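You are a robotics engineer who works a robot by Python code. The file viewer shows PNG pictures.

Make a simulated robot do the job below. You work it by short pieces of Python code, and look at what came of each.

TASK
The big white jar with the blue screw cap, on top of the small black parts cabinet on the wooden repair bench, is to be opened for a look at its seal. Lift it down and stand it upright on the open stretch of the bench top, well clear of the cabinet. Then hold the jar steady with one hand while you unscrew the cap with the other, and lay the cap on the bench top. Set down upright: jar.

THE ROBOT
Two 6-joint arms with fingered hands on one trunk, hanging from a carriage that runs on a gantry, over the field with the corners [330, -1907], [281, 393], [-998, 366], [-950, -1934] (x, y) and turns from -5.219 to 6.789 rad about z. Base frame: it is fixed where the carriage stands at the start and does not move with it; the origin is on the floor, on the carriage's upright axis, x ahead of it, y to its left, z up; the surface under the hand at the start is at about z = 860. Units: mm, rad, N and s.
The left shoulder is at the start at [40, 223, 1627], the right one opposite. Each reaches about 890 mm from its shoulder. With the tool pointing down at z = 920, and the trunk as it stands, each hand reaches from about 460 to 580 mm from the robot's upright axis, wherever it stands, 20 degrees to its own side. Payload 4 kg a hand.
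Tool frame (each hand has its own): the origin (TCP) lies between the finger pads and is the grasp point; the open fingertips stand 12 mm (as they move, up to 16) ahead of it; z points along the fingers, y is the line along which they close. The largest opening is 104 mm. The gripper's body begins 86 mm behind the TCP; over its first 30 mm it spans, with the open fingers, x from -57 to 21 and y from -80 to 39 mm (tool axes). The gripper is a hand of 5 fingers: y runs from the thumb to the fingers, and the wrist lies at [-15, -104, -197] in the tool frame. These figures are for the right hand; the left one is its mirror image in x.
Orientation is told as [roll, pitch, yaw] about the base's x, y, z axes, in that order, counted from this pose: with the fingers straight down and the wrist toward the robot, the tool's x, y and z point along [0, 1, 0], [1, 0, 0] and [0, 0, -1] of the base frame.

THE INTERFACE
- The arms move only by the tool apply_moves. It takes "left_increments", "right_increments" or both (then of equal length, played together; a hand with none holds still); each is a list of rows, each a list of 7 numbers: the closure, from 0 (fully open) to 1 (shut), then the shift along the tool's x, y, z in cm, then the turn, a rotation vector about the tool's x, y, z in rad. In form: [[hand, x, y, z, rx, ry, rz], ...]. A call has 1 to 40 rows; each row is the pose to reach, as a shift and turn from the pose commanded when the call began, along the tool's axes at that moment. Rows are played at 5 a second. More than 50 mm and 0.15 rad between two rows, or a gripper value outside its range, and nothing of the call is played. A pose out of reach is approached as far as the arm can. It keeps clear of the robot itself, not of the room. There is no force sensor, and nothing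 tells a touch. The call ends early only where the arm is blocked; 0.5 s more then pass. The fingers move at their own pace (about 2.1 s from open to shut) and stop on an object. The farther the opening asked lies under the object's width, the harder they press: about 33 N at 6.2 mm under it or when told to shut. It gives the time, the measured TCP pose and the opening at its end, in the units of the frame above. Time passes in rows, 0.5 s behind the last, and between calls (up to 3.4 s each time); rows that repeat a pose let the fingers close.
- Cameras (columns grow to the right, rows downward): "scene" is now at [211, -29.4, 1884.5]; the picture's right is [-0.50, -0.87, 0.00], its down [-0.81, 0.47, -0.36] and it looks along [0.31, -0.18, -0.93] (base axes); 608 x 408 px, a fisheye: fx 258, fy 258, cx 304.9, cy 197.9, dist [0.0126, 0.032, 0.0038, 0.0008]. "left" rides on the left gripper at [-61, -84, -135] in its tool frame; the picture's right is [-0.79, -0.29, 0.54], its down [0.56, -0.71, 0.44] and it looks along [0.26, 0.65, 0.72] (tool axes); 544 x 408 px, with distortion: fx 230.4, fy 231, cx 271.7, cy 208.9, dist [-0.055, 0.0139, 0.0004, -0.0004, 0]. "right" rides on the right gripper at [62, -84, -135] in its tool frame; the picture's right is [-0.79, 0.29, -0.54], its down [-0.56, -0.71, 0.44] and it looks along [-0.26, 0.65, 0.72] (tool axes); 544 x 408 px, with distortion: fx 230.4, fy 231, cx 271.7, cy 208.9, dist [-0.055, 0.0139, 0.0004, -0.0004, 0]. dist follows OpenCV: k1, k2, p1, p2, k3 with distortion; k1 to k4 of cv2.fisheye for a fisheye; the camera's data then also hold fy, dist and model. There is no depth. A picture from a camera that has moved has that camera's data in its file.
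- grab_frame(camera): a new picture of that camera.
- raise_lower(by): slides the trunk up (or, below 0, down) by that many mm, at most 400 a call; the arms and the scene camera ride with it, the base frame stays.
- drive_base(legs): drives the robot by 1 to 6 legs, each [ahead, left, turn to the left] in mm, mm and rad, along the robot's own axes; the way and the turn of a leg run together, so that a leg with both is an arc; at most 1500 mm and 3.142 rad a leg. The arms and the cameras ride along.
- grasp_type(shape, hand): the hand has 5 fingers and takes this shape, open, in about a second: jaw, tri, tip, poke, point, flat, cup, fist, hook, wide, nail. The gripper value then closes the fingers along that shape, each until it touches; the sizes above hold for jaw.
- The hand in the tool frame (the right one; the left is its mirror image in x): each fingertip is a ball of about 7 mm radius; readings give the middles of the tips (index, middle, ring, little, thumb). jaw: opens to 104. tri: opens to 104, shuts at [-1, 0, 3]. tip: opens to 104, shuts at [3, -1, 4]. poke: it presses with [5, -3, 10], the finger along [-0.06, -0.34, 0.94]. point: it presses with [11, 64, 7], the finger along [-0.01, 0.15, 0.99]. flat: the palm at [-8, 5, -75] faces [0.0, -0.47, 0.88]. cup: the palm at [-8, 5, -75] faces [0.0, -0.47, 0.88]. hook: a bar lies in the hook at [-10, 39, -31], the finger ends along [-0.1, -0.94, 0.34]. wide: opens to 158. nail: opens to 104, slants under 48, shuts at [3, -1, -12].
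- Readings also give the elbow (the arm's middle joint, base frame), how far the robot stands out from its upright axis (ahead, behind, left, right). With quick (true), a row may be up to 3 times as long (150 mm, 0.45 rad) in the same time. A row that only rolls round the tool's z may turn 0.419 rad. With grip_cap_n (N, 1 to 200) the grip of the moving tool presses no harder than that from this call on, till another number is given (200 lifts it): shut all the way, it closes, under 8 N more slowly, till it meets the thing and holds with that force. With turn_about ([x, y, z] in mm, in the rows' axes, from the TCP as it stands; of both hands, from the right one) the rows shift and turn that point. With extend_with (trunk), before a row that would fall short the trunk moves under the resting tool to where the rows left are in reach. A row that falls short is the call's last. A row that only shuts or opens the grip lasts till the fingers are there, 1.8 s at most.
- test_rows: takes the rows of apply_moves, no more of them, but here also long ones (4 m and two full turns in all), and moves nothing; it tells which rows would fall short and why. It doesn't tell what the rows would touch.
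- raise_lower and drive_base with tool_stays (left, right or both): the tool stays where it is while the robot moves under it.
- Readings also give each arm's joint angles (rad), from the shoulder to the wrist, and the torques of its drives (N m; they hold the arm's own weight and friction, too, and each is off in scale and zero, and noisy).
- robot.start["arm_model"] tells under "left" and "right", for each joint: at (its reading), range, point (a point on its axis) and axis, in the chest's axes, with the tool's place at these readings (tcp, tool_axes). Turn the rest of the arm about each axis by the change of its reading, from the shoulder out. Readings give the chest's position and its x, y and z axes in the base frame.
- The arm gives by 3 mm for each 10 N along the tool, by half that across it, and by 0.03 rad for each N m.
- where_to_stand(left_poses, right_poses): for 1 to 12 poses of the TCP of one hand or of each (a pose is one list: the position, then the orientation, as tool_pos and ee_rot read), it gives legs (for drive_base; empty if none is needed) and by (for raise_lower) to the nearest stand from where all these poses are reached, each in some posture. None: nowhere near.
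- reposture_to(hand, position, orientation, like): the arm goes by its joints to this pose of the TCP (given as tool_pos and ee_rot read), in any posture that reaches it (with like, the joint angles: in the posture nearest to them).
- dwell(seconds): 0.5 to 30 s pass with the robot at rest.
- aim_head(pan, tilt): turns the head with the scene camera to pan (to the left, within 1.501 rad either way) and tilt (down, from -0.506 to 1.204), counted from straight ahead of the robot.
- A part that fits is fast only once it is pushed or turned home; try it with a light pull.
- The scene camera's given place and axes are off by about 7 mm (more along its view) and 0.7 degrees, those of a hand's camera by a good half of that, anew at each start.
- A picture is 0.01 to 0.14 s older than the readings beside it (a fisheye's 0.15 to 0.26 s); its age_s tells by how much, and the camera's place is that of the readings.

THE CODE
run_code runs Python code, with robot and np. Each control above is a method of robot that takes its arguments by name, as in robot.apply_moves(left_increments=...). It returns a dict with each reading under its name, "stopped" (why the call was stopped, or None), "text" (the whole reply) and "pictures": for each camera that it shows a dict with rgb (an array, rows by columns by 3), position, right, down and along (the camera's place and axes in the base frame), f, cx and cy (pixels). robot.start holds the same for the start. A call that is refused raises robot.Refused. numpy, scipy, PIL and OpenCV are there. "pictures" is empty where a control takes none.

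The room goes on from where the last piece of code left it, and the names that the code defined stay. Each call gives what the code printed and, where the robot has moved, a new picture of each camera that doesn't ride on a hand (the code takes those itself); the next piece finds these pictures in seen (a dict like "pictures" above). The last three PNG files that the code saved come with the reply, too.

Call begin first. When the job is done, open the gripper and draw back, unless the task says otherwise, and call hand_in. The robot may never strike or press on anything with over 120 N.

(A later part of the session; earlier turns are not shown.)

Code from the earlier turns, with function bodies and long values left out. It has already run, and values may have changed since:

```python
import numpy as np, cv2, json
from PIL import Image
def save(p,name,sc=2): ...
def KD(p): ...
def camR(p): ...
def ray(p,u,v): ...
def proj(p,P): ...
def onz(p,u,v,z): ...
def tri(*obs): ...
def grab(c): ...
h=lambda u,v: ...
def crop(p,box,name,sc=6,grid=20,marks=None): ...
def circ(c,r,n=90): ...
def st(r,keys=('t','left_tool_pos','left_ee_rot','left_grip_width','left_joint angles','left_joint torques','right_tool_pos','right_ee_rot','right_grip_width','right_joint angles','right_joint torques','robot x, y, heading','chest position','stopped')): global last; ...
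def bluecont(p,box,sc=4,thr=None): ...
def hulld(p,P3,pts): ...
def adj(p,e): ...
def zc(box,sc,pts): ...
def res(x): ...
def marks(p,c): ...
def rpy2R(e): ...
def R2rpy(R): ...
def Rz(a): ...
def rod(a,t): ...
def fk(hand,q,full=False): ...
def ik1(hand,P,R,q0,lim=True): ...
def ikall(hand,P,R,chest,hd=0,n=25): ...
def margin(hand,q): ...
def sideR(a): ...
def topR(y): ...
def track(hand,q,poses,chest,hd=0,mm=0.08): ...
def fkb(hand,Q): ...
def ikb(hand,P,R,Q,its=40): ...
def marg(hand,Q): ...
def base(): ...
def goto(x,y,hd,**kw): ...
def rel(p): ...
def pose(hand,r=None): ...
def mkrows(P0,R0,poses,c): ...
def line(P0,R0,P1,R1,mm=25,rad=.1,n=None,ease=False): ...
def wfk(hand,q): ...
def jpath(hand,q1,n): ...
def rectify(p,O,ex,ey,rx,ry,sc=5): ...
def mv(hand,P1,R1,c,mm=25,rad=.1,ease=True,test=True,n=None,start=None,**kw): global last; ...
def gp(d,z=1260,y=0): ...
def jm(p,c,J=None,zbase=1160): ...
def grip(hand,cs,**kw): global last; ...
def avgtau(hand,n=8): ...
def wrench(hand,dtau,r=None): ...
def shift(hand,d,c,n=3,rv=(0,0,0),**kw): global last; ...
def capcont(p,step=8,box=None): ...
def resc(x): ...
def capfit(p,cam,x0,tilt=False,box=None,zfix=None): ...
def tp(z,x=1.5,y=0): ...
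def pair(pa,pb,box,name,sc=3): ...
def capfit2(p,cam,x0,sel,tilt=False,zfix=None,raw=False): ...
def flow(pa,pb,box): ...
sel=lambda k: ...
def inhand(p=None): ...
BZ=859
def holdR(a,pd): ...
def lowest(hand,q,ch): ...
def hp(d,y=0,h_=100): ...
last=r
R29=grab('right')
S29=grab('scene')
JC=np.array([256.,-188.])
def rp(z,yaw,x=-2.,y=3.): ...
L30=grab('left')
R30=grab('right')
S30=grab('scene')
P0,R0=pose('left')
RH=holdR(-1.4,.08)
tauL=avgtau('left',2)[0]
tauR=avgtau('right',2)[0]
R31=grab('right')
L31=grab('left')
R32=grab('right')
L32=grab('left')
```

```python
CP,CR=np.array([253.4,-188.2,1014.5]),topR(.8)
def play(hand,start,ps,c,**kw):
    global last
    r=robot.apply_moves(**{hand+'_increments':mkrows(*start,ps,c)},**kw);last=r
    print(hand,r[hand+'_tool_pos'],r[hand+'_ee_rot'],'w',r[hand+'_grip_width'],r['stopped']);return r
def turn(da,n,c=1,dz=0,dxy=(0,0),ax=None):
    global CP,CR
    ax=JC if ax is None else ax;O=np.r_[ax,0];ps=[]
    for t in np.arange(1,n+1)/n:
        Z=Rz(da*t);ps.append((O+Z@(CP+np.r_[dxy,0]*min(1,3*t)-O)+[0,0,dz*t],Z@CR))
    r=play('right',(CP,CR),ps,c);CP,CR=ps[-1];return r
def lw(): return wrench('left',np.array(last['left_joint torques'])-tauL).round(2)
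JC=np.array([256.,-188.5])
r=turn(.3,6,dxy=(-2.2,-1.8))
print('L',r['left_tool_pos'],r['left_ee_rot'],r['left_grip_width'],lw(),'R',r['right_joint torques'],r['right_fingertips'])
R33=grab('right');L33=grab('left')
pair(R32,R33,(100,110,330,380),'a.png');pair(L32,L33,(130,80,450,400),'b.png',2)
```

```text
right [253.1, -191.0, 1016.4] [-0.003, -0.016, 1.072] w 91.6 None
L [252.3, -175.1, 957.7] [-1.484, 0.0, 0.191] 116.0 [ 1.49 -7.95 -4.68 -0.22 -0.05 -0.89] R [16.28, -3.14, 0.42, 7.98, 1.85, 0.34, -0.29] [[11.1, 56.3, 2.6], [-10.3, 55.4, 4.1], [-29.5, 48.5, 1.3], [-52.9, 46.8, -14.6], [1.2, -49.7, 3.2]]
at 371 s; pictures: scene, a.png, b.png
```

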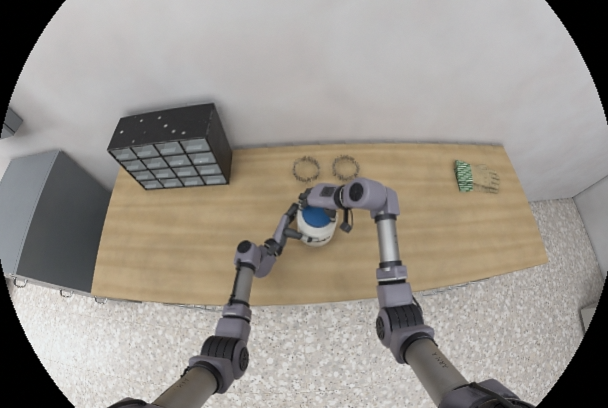

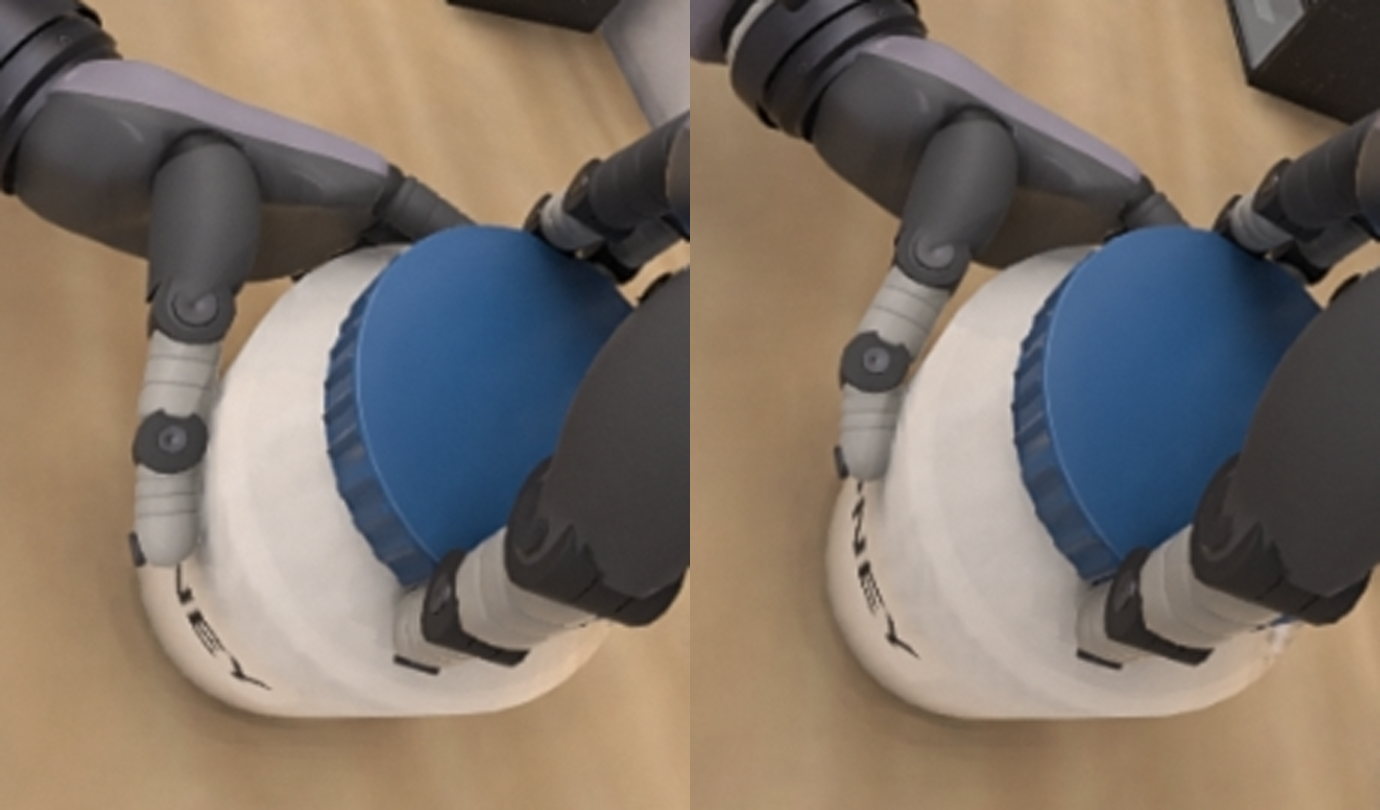

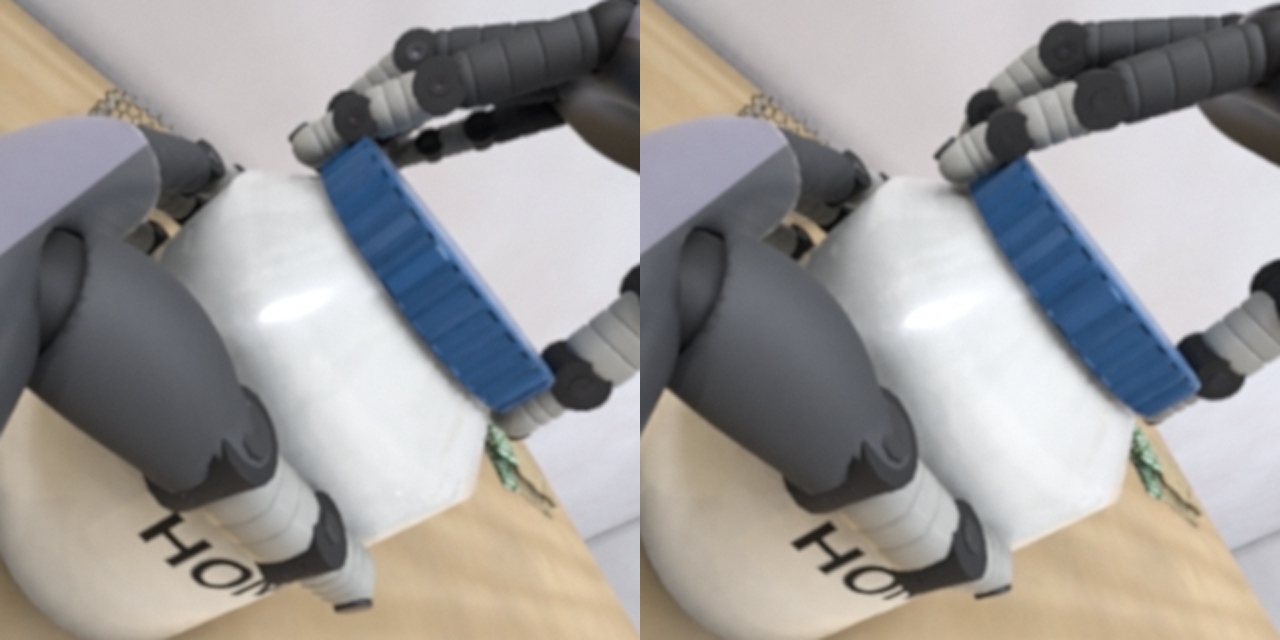

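```python
print(last['left_fingertips'])
print(capfit(L32,'left',[256,-188,1026]),capfit(L33,'left',[256,-188,1026]))
fr=[R33];fl=[L33]
for i in range(3):
    r=turn(.07,2)
    print('L',r['left_tool_pos'],r['left_ee_rot'],r['left_grip_width'],lw(),'R',r['right_joint torques'])
    fr.append(grab('right'));fl.append(grab('left'))
def strip(ps,box,name,sc=3):
    x0,y0,x1,y1=box
    Image.fromarray(np.hstack([cv2.resize(p['rgb'][y0:y1,x0:x1],None,fx=sc,fy=sc,interpolation=cv2.INTER_CUBIC) for p in ps])).save(name)
strip(fr,(135,190,260,360),'a.png');strip(fl,(280,140,420,300),'b.png',2.7)
```

```text
[[-12.8, 66.6, -0.6], [10.9, 67.6, 0.1], [32.0, 65.1, -4.1], [56.2, 57.9, -20.3], [-0.2, -66.2, -2.3]]
(array([ 255.924, -188.045, 1028.007]), 1.53) (array([ 257.057, -195.029, 1027.048]), 1.57)
right [252.6, -191.0, 1016.3] [0.002, -0.019, 1.147] w 91.5 None
L [252.4, -174.8, 959.3] [-1.486, 0.001, 0.19] 115.0 [ 4.43 -8.02 -8.46 -0.94 -0.71 -1.21] R [17.24, -3.2, 0.45, 7.92, 1.48, -0.33, -0.23]
right [250.4, -193.4, 1016.0] [-0.003, -0.018, 1.223] w 91.5 None
L [252.0, -174.3, 959.2] [-1.484, 0.001, 0.184] 112.6 [-0.41 -7.63 -0.6   0.73  0.77 -0.23] R [16.73, -3.89, 0.65, 7.68, 1.5, -0.15, -0.06]
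right [251.6, -193.6, 1016.5] [-0.005, -0.015, 1.301] w 92.0 None
L [252.2, -174.3, 959.0] [-1.481, -0.004, 0.185] 111.4 [ 4.5  -9.51 -6.88 -0.61 -0.18 -0.73] R [16.4, -2.6, 0.48, 7.52, 1.46, 0.06, 0.05]
at 374 s; pictures: scene, a.png, b.png
```

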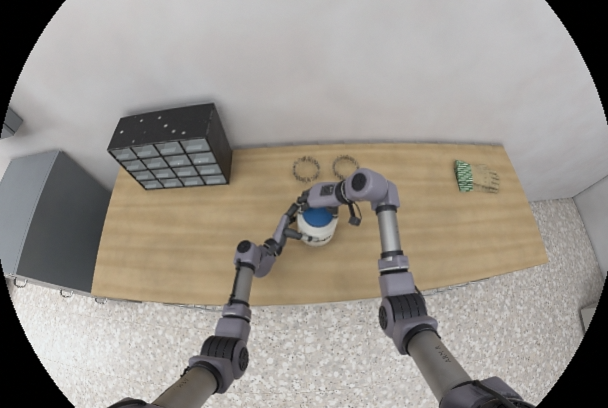

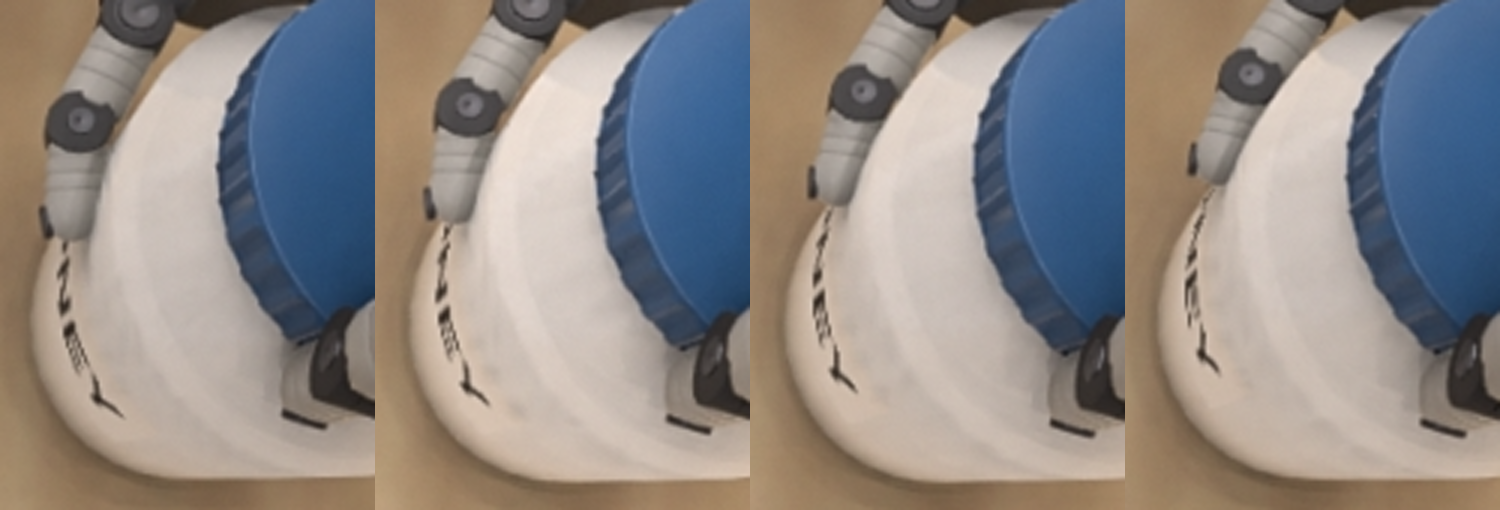

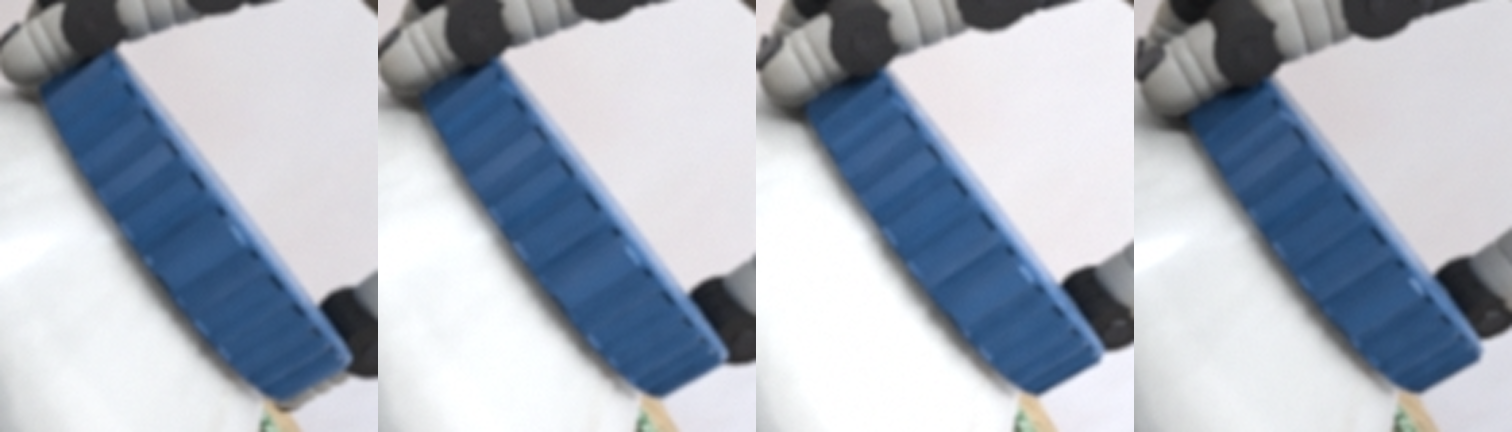

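```python
print(last['left_fingertips'])
grip('left',[.15,.08,0,0])
print('R',last['right_tool_pos'],last['right_ee_rot'],'cmd',CP,R2rpy(CR))
L34=grab('left');R34=grab('right');S34=grab('scene')
crop(L34,(120,60,480,400),'a.png',3,20,jm(L34,'left',zbase=BZ));crop(R34,(100,110,380,400),'b.png',3,20,jm(R34,'right',zbase=BZ))
crop(S34,(270,175,370,265),'c.png',9,20,jm(S34,'scene',zbase=BZ))
```

```text
[[-11.6, 68.0, -0.6], [9.7, 67.6, -0.9], [32.0, 65.1, -4.1], [55.3, 55.6, -18.7], [-0.3, -63.3, -1.0]]
left w 155.9 [[-14.2, 85.4, -16.6], [10.1, 86.1, -16.9], [34.0, 85.6, -19.8], [60.6, 77.7, -39.7], [-0.2, -85.6, -14.5]] [250.9, -179.2, 957.0] [-1.486, -0.001, 0.17] tau [12.34, -4.07, -0.38, 6.57, 0.86, -0.46, -0.14] None
R [252.3, -193.6, 1015.6] [-0.002, -0.016, 1.311] cmd [ 252.543 -192.152 1014.5  ] [0.   0.   1.31]
at 377 s; pictures: scene, a.png, b.png, c.png
```

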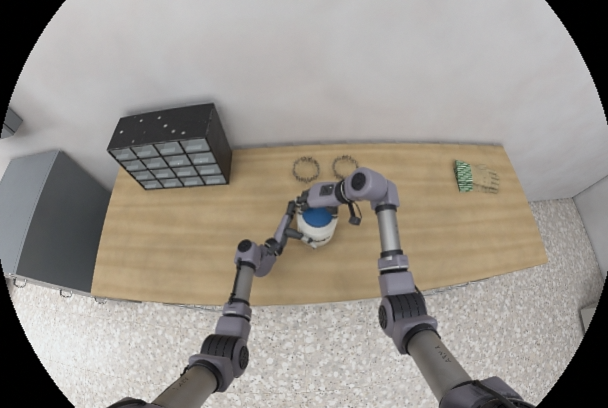

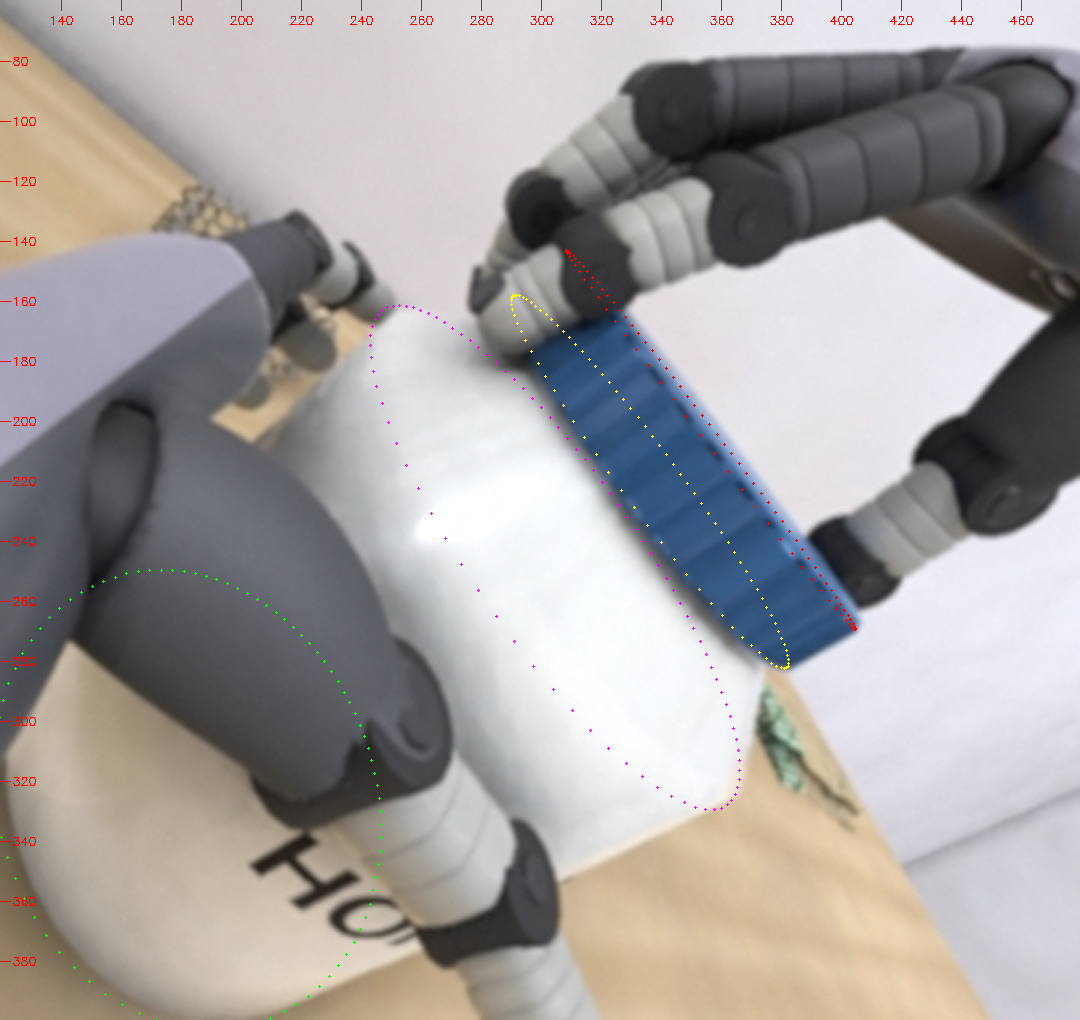

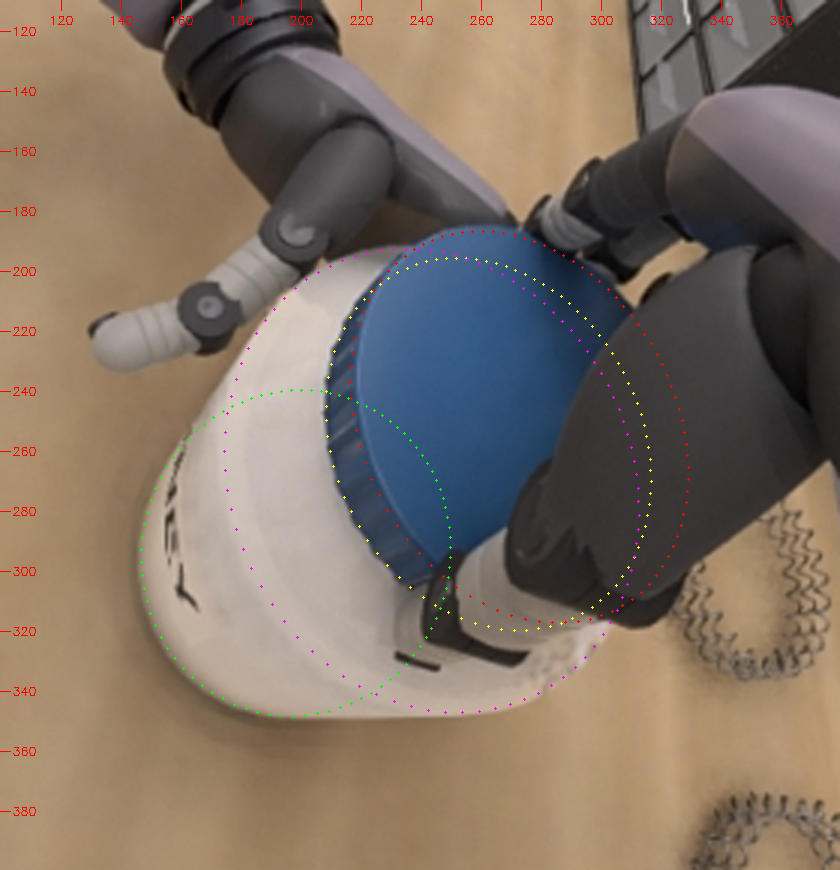

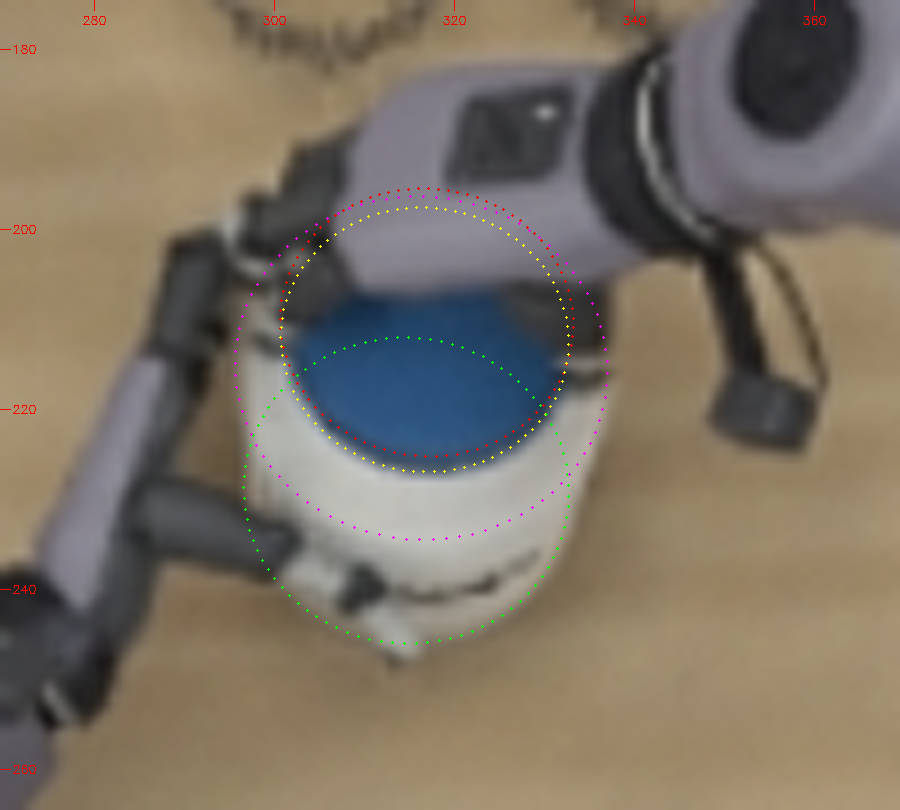

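```python
grip('left',[1,1,1],grip_cap_n=15);print(lw())
JC=np.array([255.5,-189.3])
L35=grab('left')
O=np.r_[JC,0];ps=[(O+Rz(a)@(CP-O),Rz(a)@CR) for a in np.arange(1,11)*.1]
print(robot.test_rows(right_increments=mkrows(CP,CR,ps,1))['text'].split('\n')[0])
for k in range(2):
    r=turn(.48,8,dz=.5)
    print('L',r['left_tool_pos'],r['left_ee_rot'],r['left_grip_width'],lw(),'R',r['right_joint angles'],r['right_joint torques'],'cmd',CP,R2rpy(CR))
L36=grab('left');R36=grab('right')
pair(L35,L36,(130,80,450,400),'b.png',2);save(R36,'a.png')
```

```text
left w 129.5 [[-12.4, 68.1, -3.7], [9.9, 68.4, -1.8], [32.4, 66.4, -3.6], [56.4, 58.8, -20.3], [-0.1, -67.7, -2.1]] [252.3, -177.1, 959.3] [-1.486, 0.003, 0.175] tau [11.4, -5.6, -0.35, 5.55, 0.75, -1.42, -0.15] None
[ 2.16 -3.52 -5.09 -0.99 -0.73 -0.89]
every row is in reach
right [254.7, -195.5, 1016.9] [0.001, -0.017, 1.792] w 92.0 None
L [252.6, -177.1, 959.3] [-1.485, 0.002, 0.177] 125.3 [ 0.94 -4.48 -4.1  -0.75 -0.6  -0.74] R [0.649, -0.012, 0.0, 0.88, -2.505, 1.669, 1.379] [19.09, -3.1, 0.5, 8.15, 1.18, 0.11, 0.12] cmd [ 254.194 -193.195 1015.   ] [0.   0.   1.79]
right [254.9, -195.4, 1017.2] [-0.006, -0.014, 2.269] w 92.5 None
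L [252.7, -177.1, 959.3] [-1.485, 0.0, 0.177] 120.0 [ 0.6  -4.46 -3.35 -0.6  -0.29 -0.87] R [0.88, -0.049, 0.0, 0.478, -2.653, 1.766, 0.911] [21.77, -5.01, 0.62, 7.12, 1.91, -0.06, 0.04] cmd [ 256.141 -193.358 1015.5  ] [0.   0.   2.27]
at 383 s; pictures: scene, b.png, a.png
```

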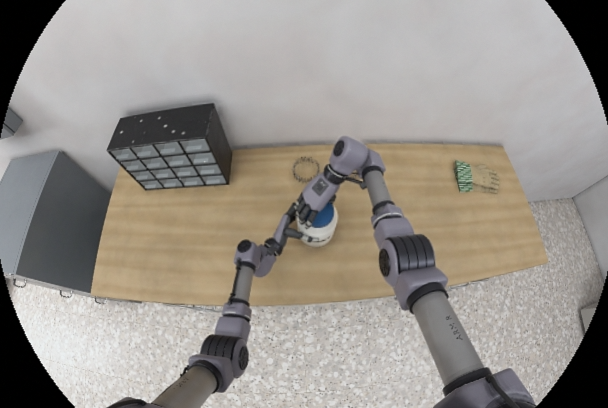

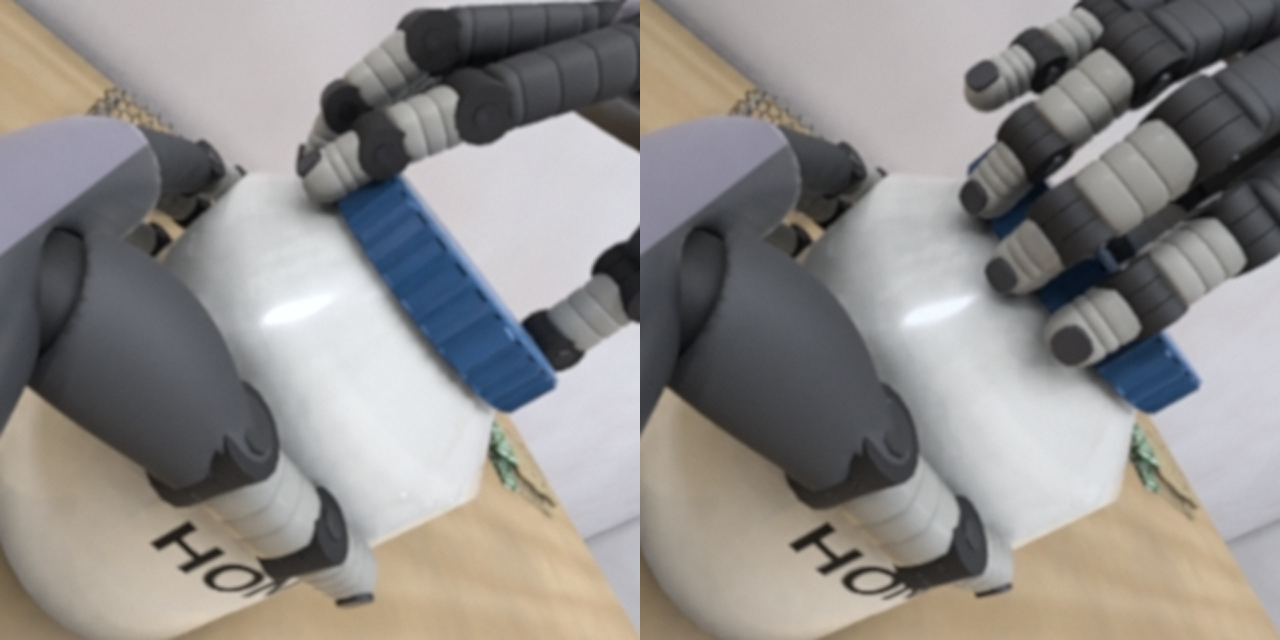

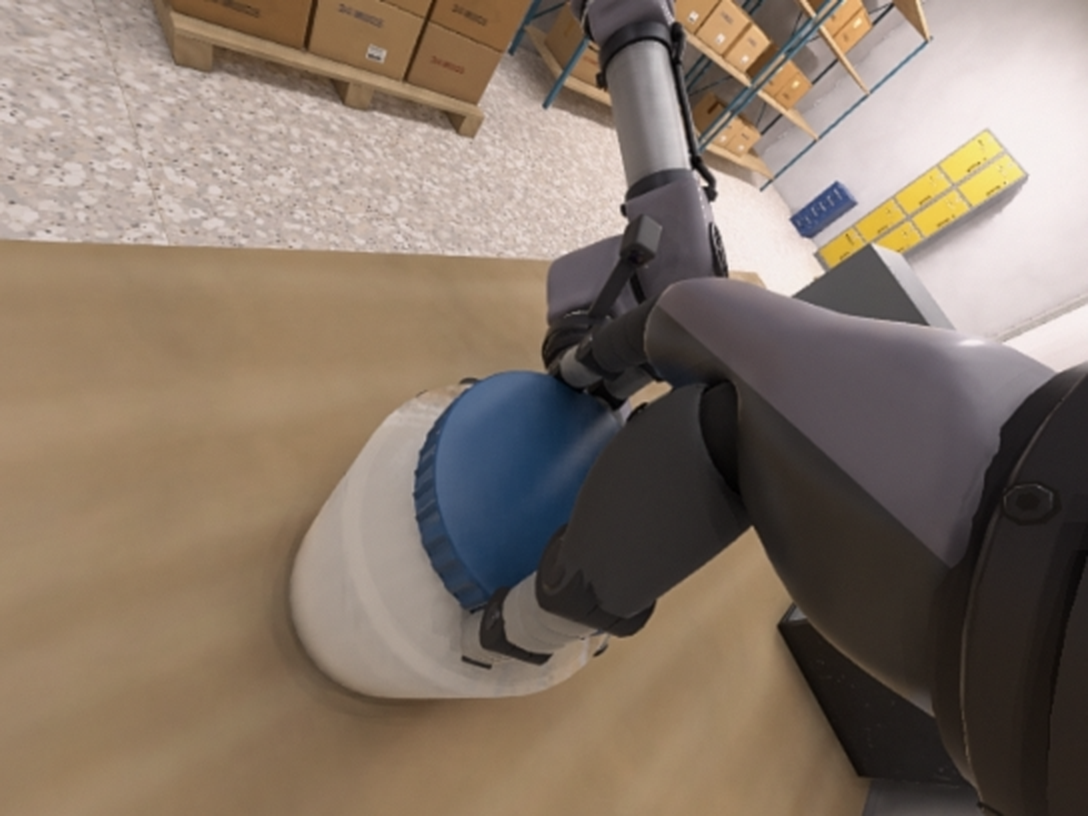

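```python
grip('right',[.3,.2,.2])
JC=np.array([255.3,-190.])
P1,R1=rp(1016,.8,x=-1.5,y=4.5)
O=np.r_[JC,0];P0,R0=pose('right');y0=R2rpy(R0)[2]
ps=[rp(1016,y0+(.8-y0)*t,x=-1.5,y=4.5) for t in np.arange(1,14)/13]
r=play('right',(P0,R0),ps,.2)
print('L',r['left_tool_pos'],r['left_grip_width'],lw(),r['left_fingertips'])
L37=grab('left');R37=grab('right')
crop(L37,(120,60,480,400),'a.png',3,20,jm(L37,'left',zbase=BZ));crop(R37,(100,110,380,400),'b.png',3,20,jm(R37,'right',zbase=BZ))
print(capfit(L37,'left',[256,-188,1026]),capfit(L31,'left',[256,-188,1026]))
```

```text
right w 124.4 [[12.0, 69.9, -4.0], [-10.0, 70.1, -3.4], [-32.6, 70.1, -6.9], [-55.2, 62.4, -23.3], [0.6, -69.6, -4.5]] [256.2, -194.1, 1014.7] [-0.007, 0.003, 2.271] tau [21.91, -2.05, 0.56, 7.94, 1.61, 0.8, 0.15] None
right [247.8, -192.3, 1016.8] [0.003, -0.001, 0.804] w 124.4 None
L [252.9, -174.4, 958.8] 118.7 [ 0.32 -4.32 -2.22 -0.46  0.05 -0.63] [[-11.3, 66.6, -1.5], [9.6, 67.1, -0.5], [32.5, 65.3, -1.9], [55.2, 55.7, -19.3], [-0.9, -65.6, -2.3]]
(array([ 256.247, -191.57 , 1027.23 ]), 0.63) (array([ 257.547, -190.575, 1026.465]), 0.88)
at 389 s; pictures: scene, a.png, b.png
```

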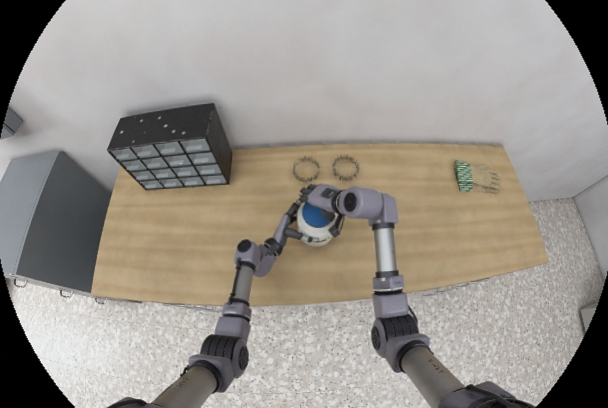

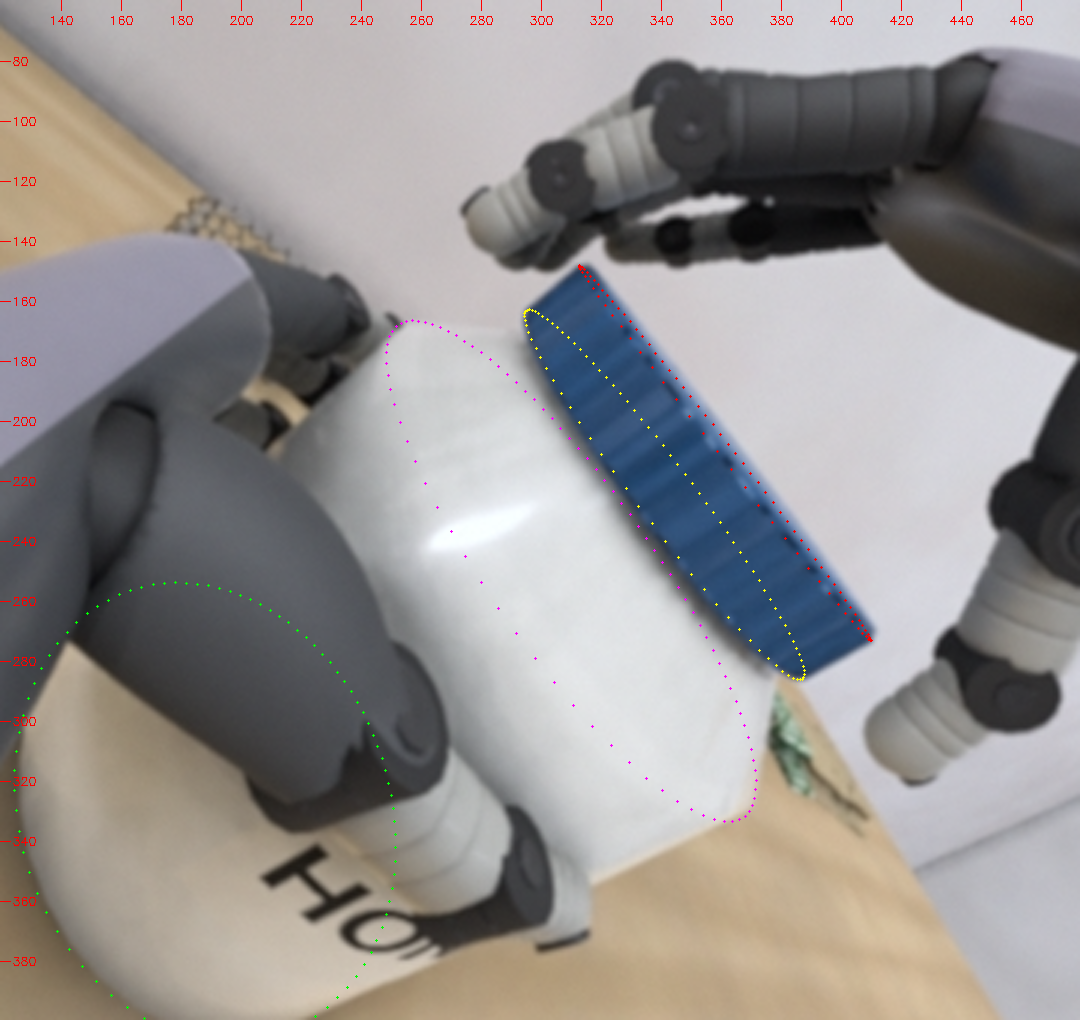

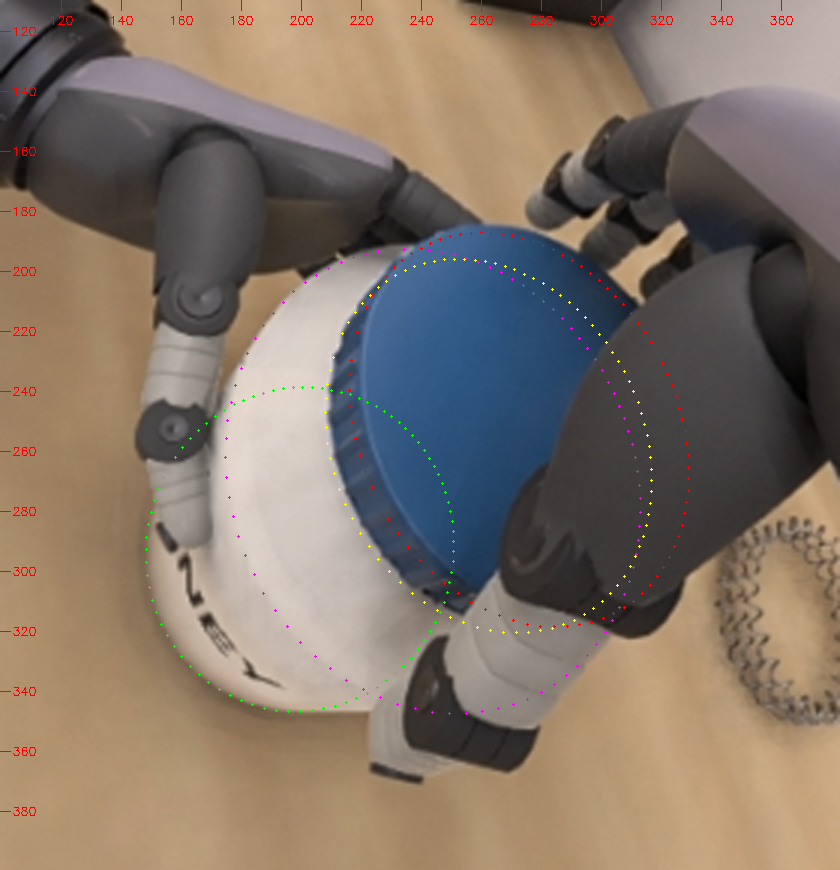

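```python
def stroke(zg,dz=1.0,y0=.8,y1=2.27):
    global CP,CR
    mv('right',*rp(zg,y0,x=-1.5,y=4.5),.2,n=2,ease=False)
    CP,CR=pose('right')
    grip('right',[.28,.33,1,1])
    r=turn(y1-y0,20,dz=dz)
    print('L',r['left_tool_pos'],r['left_ee_rot'],r['left_grip_width'],lw(),'R',r['right_joint torques'],'cmd',CP,R2rpy(CR))
def pull(d=3.):
    t0=np.array(last['right_joint torques']);p0=np.array(last['right_tool_pos']);La=grab('left')
    r=shift('right',[0,0,d],1,n=2);Lb=grab('left')
    print('pull: rose',np.array(r['right_tool_pos'])-p0,'dF',wrench('right',np.array(r['right_joint torques'])-t0)[:3],'dtau',np.array(r['right_joint torques'])-t0,'cap px',flow(La,Lb,(375,255,420,295)),'label px',flow(La,Lb,(200,340,250,385)))
    return La,Lb
stroke(1015.5)
La,Lb=pull(3)
pair(La,Lb,(180,120,440,400),'a.png',2.5)
```

```text
right [253.8, -192.6, 1015.0] [0.0, 0.005, 0.795] w 124.4 q [0.323, -0.049, 0.0, 1.442, -2.737, 1.307, 2.337] tau [15.31, -2.94, 0.4, 9.6, 1.58, -0.73, 0.19] chest [-289.3, -131.1, 1473.7] None
right w 89.1 [[11.0, 54.5, 3.0], [-9.9, 53.9, 4.8], [-30.3, 47.4, 0.2], [-52.8, 45.2, -13.5], [-0.9, -50.9, 2.6]] [252.7, -193.2, 1016.0] [0.0, -0.001, 0.796] tau [16.24, -2.77, 0.65, 9.03, 1.25, -1.64, 0.12] None
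right [257.0, -194.1, 1017.1] [0.004, -0.004, 2.259] w 88.2 None
L [251.5, -176.2, 958.4] [-1.481, -0.005, 0.176] 118.7 [-3.43 -5.82  0.98  0.36  0.56  0.19] R [22.81, -6.36, 0.69, 8.0, 2.89, -1.15, -0.11] cmd [ 257.736 -191.754 1016.   ] [0.    0.005 2.265]
right [256.8, -194.1, 1017.4] [0.004, -0.004, 2.259] w 88.2 tau [24.57, -6.37, 0.44, 10.31, 3.07, -0.1, -0.02] None
pull: rose [-0.2  0.   0.3] dF [-27.672  -4.821  16.754] dtau [ 1.76 -0.01 -0.25  2.31  0.18  1.05  0.09] cap px [0.04 0.01] label px [ 0.11 -0.08]
at 398 s; pictures: scene, a.png
```

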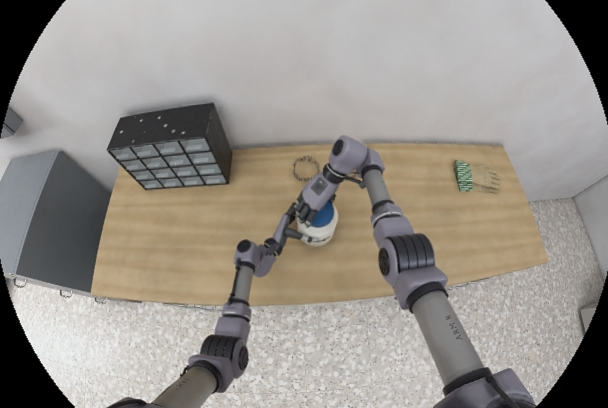

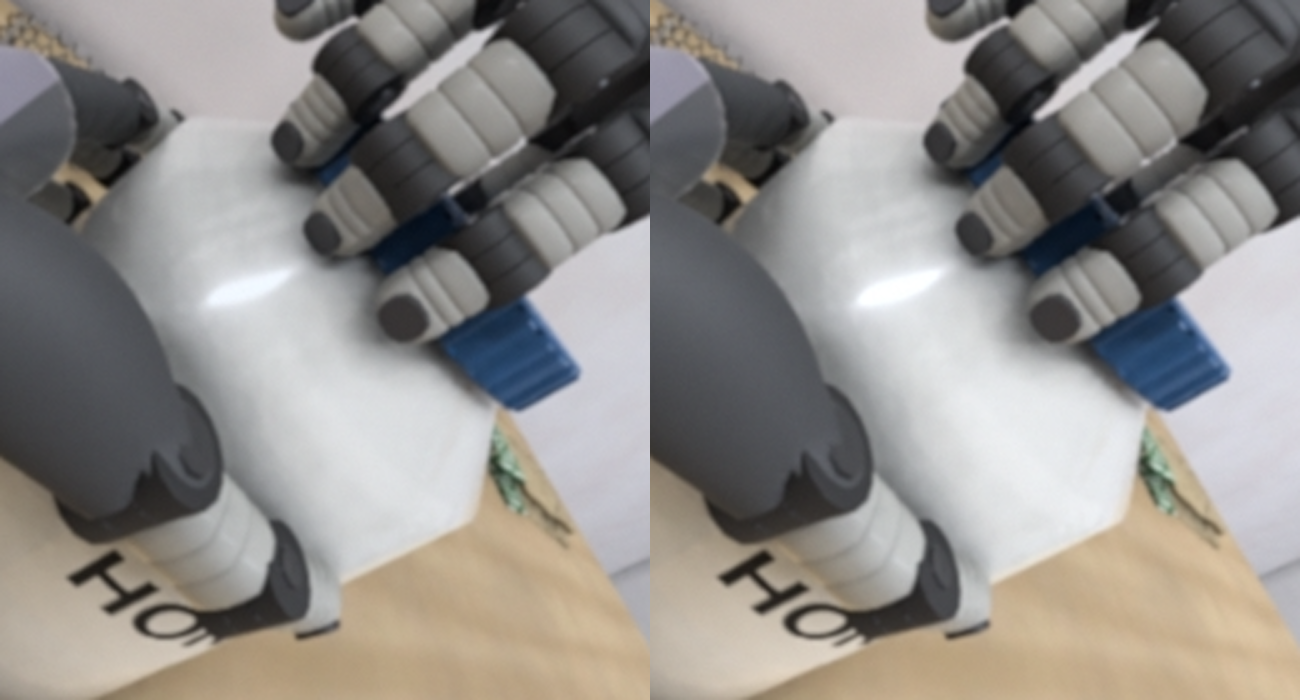

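```python
def back(zg,y1=.8):
    shift('right',[0,0,-3],1,n=2)
    grip('right',[.3,.2,.2])
    P0,R0=pose('right');y0=R2rpy(R0)[2]
    ps=[rp(zg,y0+(y1-y0)*t,x=-1.5,y=4.5) for t in np.arange(1,14)/13]
    r=play('right',(P0,R0),ps,.2)
    L=grab('left');x,e=capfit(L,'left',[256,-190,1027],True);print('cap',x,e,'L',r['left_tool_pos'],r['left_grip_width'],lw())
    return L,x
L38,x=back(1016.5)
assert np.hypot(x[0]-256.2,x[1]+191.5)<4 and abs(x[2]-1028)<3
stroke(1016.3)
La,Lb=pull(3)
crop(L38,(120,60,480,400),'b.png',2.5,20,jm(L38,'left',zbase=BZ))
pair(La,Lb,(180,120,440,400),'a.png',2.5)
```

```text
right [256.7, -194.3, 1017.0] [0.001, -0.002, 2.265] w 88.1 tau [21.59, -6.16, 0.43, 8.75, 2.63, -0.77, -0.01] None
right w 125.8 [[11.3, 68.2, -4.2], [-10.5, 70.1, -3.2], [-32.1, 70.3, -5.6], [-57.3, 65.2, -25.2], [0.0, -70.5, -3.8]] [258.1, -191.6, 1017.2] [-0.003, 0.002, 2.267] tau [21.99, -2.08, 0.37, 8.15, 1.6, 0.75, 0.12] None
right [250.1, -192.7, 1015.4] [0.003, 0.0, 0.803] w 125.8 None
cap [ 255.436 -192.373 1028.389    0.001    0.005] 0.44 L [251.5, -175.6, 958.5] 117.4 [-3.01 -4.03  0.63  0.15  0.27  0.31]
right [251.5, -190.7, 1018.1] [-0.002, 0.006, 0.801] w 125.8 q [0.314, -0.054, 0.0, 1.459, -2.74, 1.318, 2.335] tau [15.69, -2.66, 0.51, 8.96, 1.58, -0.69, 0.16] chest [-289.3, -131.0, 1473.7] None
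right w 97.5 [[10.7, 58.6, 3.5], [-9.9, 54.2, 3.7], [-30.0, 49.9, 0.0], [-53.5, 48.1, -15.6], [0.0, -57.1, 2.0]] [251.9, -190.2, 1018.6] [-0.002, 0.006, 0.801] tau [15.26, -2.32, 0.69, 8.4, 0.96, -0.64, 0.22] None
right [253.6, -196.6, 1019.6] [-0.005, -0.004, 2.264] w 95.0 None
L [251.4, -175.7, 957.9] [-1.481, -0.003, 0.182] 117.1 [-4.15 -6.75  1.38  0.57  0.77  0.23] R [22.38, -4.55, 0.5, 8.82, 1.38, -3.36, -0.25] cmd [ 255.614 -193.851 1019.1  ] [-0.002  0.006  2.271]
right [251.9, -196.9, 1018.9] [-0.003, -0.002, 2.264] w 94.8 tau [24.46, -4.66, 0.43, 9.49, 2.4, -1.55, -0.04] None
pull: rose [-1.7 -0.3 -0.7] dF [-4.87  -2.368  8.778] dtau [ 2.08 -0.11 -0.07  0.67  1.02  1.81  0.21] cap px [0.1  0.19] label px [0.08 0.07]
at 414 s; pictures: scene, b.png, a.png
```

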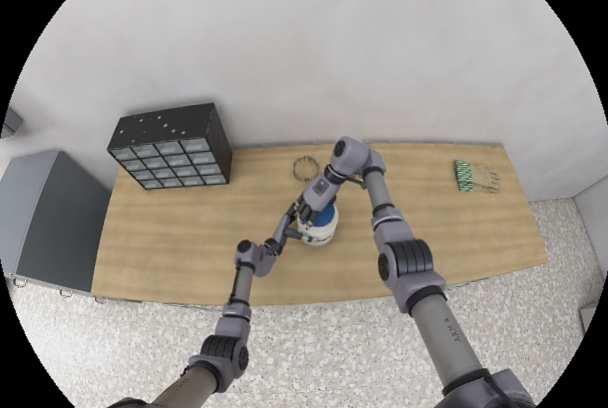

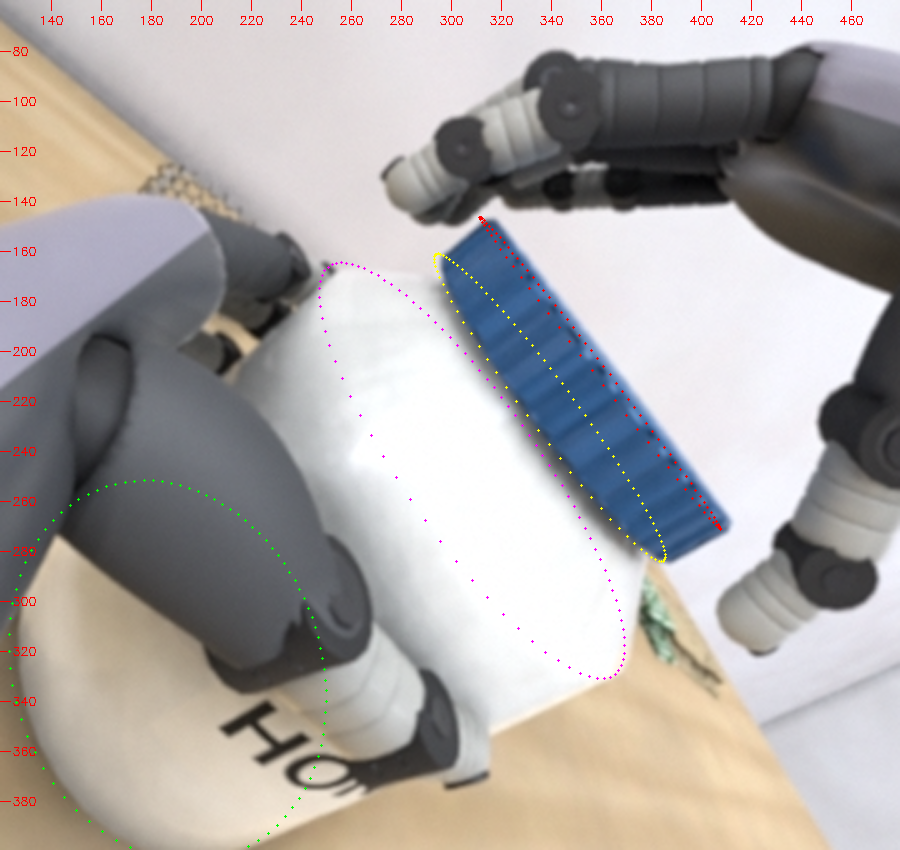

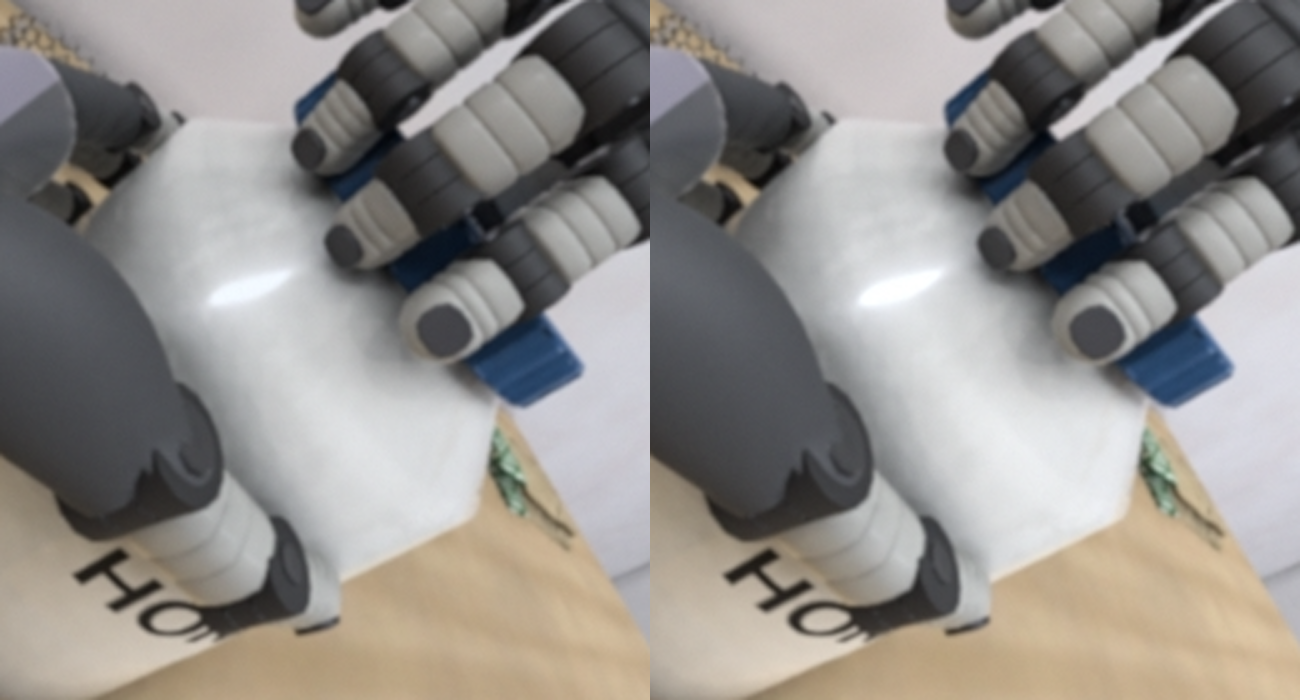

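```python
JC=np.array([255.,-190.5])
L39,x=back(1017)
assert np.hypot(x[0]-255.5,x[1]+192)<4 and abs(x[2]-1029)<3
stroke(1017,dz=2)
La,Lb=pull(3)
crop(L39,(120,60,480,400),'b.png',2.5,20,jm(L39,'left',zbase=BZ))
pair(La,Lb,(180,120,440,400),'a.png',2.5)
```

```text
right [252.3, -196.5, 1019.0] [-0.002, -0.008, 2.268] w 94.5 tau [22.04, -3.72, 0.72, 9.48, 1.53, -3.43, -0.18] None
right w 128.1 [[12.6, 68.9, -3.3], [-9.7, 70.0, -3.4], [-32.5, 70.2, -5.6], [-55.7, 61.7, -23.3], [0.0, -70.8, -4.1]] [255.2, -193.6, 1017.6] [-0.007, 0.007, 2.266] tau [21.94, -2.41, 0.39, 7.87, 1.65, 0.75, 0.17] None
right [250.9, -194.3, 1017.4] [-0.006, 0.001, 0.795] w 128.1 None
cap [ 255.49  -190.87  1028.558   -0.001    0.002] 0.42 L [252.0, -175.4, 957.8] 117.0 [-1.57 -4.03 -0.75 -0.34  0.1  -0.27]
right [250.5, -192.0, 1016.5] [0.001, 0.0, 0.808] w 128.1 q [0.314, -0.047, 0.0, 1.454, -2.724, 1.314, 2.327] tau [15.16, -2.3, 0.37, 9.35, 1.63, -0.76, 0.11] chest [-289.3, -131.0, 1473.7] None
right w 93.3 [[11.0, 58.0, 2.2], [-10.4, 51.8, 3.5], [-30.1, 51.0, -0.3], [-52.5, 48.8, -15.0], [-1.1, -55.0, 3.6]] [250.0, -191.1, 1018.4] [0.002, -0.007, 0.808] tau [13.29, -0.87, 0.78, 7.81, 0.59, -0.8, 0.07] None
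right [255.4, -199.0, 1019.2] [0.003, -0.01, 2.269] w 93.3 None
L [253.6, -177.5, 960.1] [-1.483, -0.003, 0.177] 116.1 [-3.41 -5.75 -1.78 -0.74 -0.37 -0.47] R [23.79, -4.84, 0.48, 8.98, 2.38, -2.24, -0.15] cmd [ 256.04  -195.128 1018.5  ] [0.001 0.    2.278]
right [253.9, -199.4, 1020.1] [0.005, -0.006, 2.268] w 93.7 tau [24.91, -5.7, 0.85, 9.47, 2.89, -1.71, -0.07] None
pull: rose [-1.5 -0.4  0.9] dF [-2.318  0.399  3.885] dtau [ 1.12 -0.86  0.37  0.49  0.51  0.53  0.08] cap px [ 1.65 -0.22] label px [1.13 1.04]
at 429 s; pictures: scene, b.png, a.png
```

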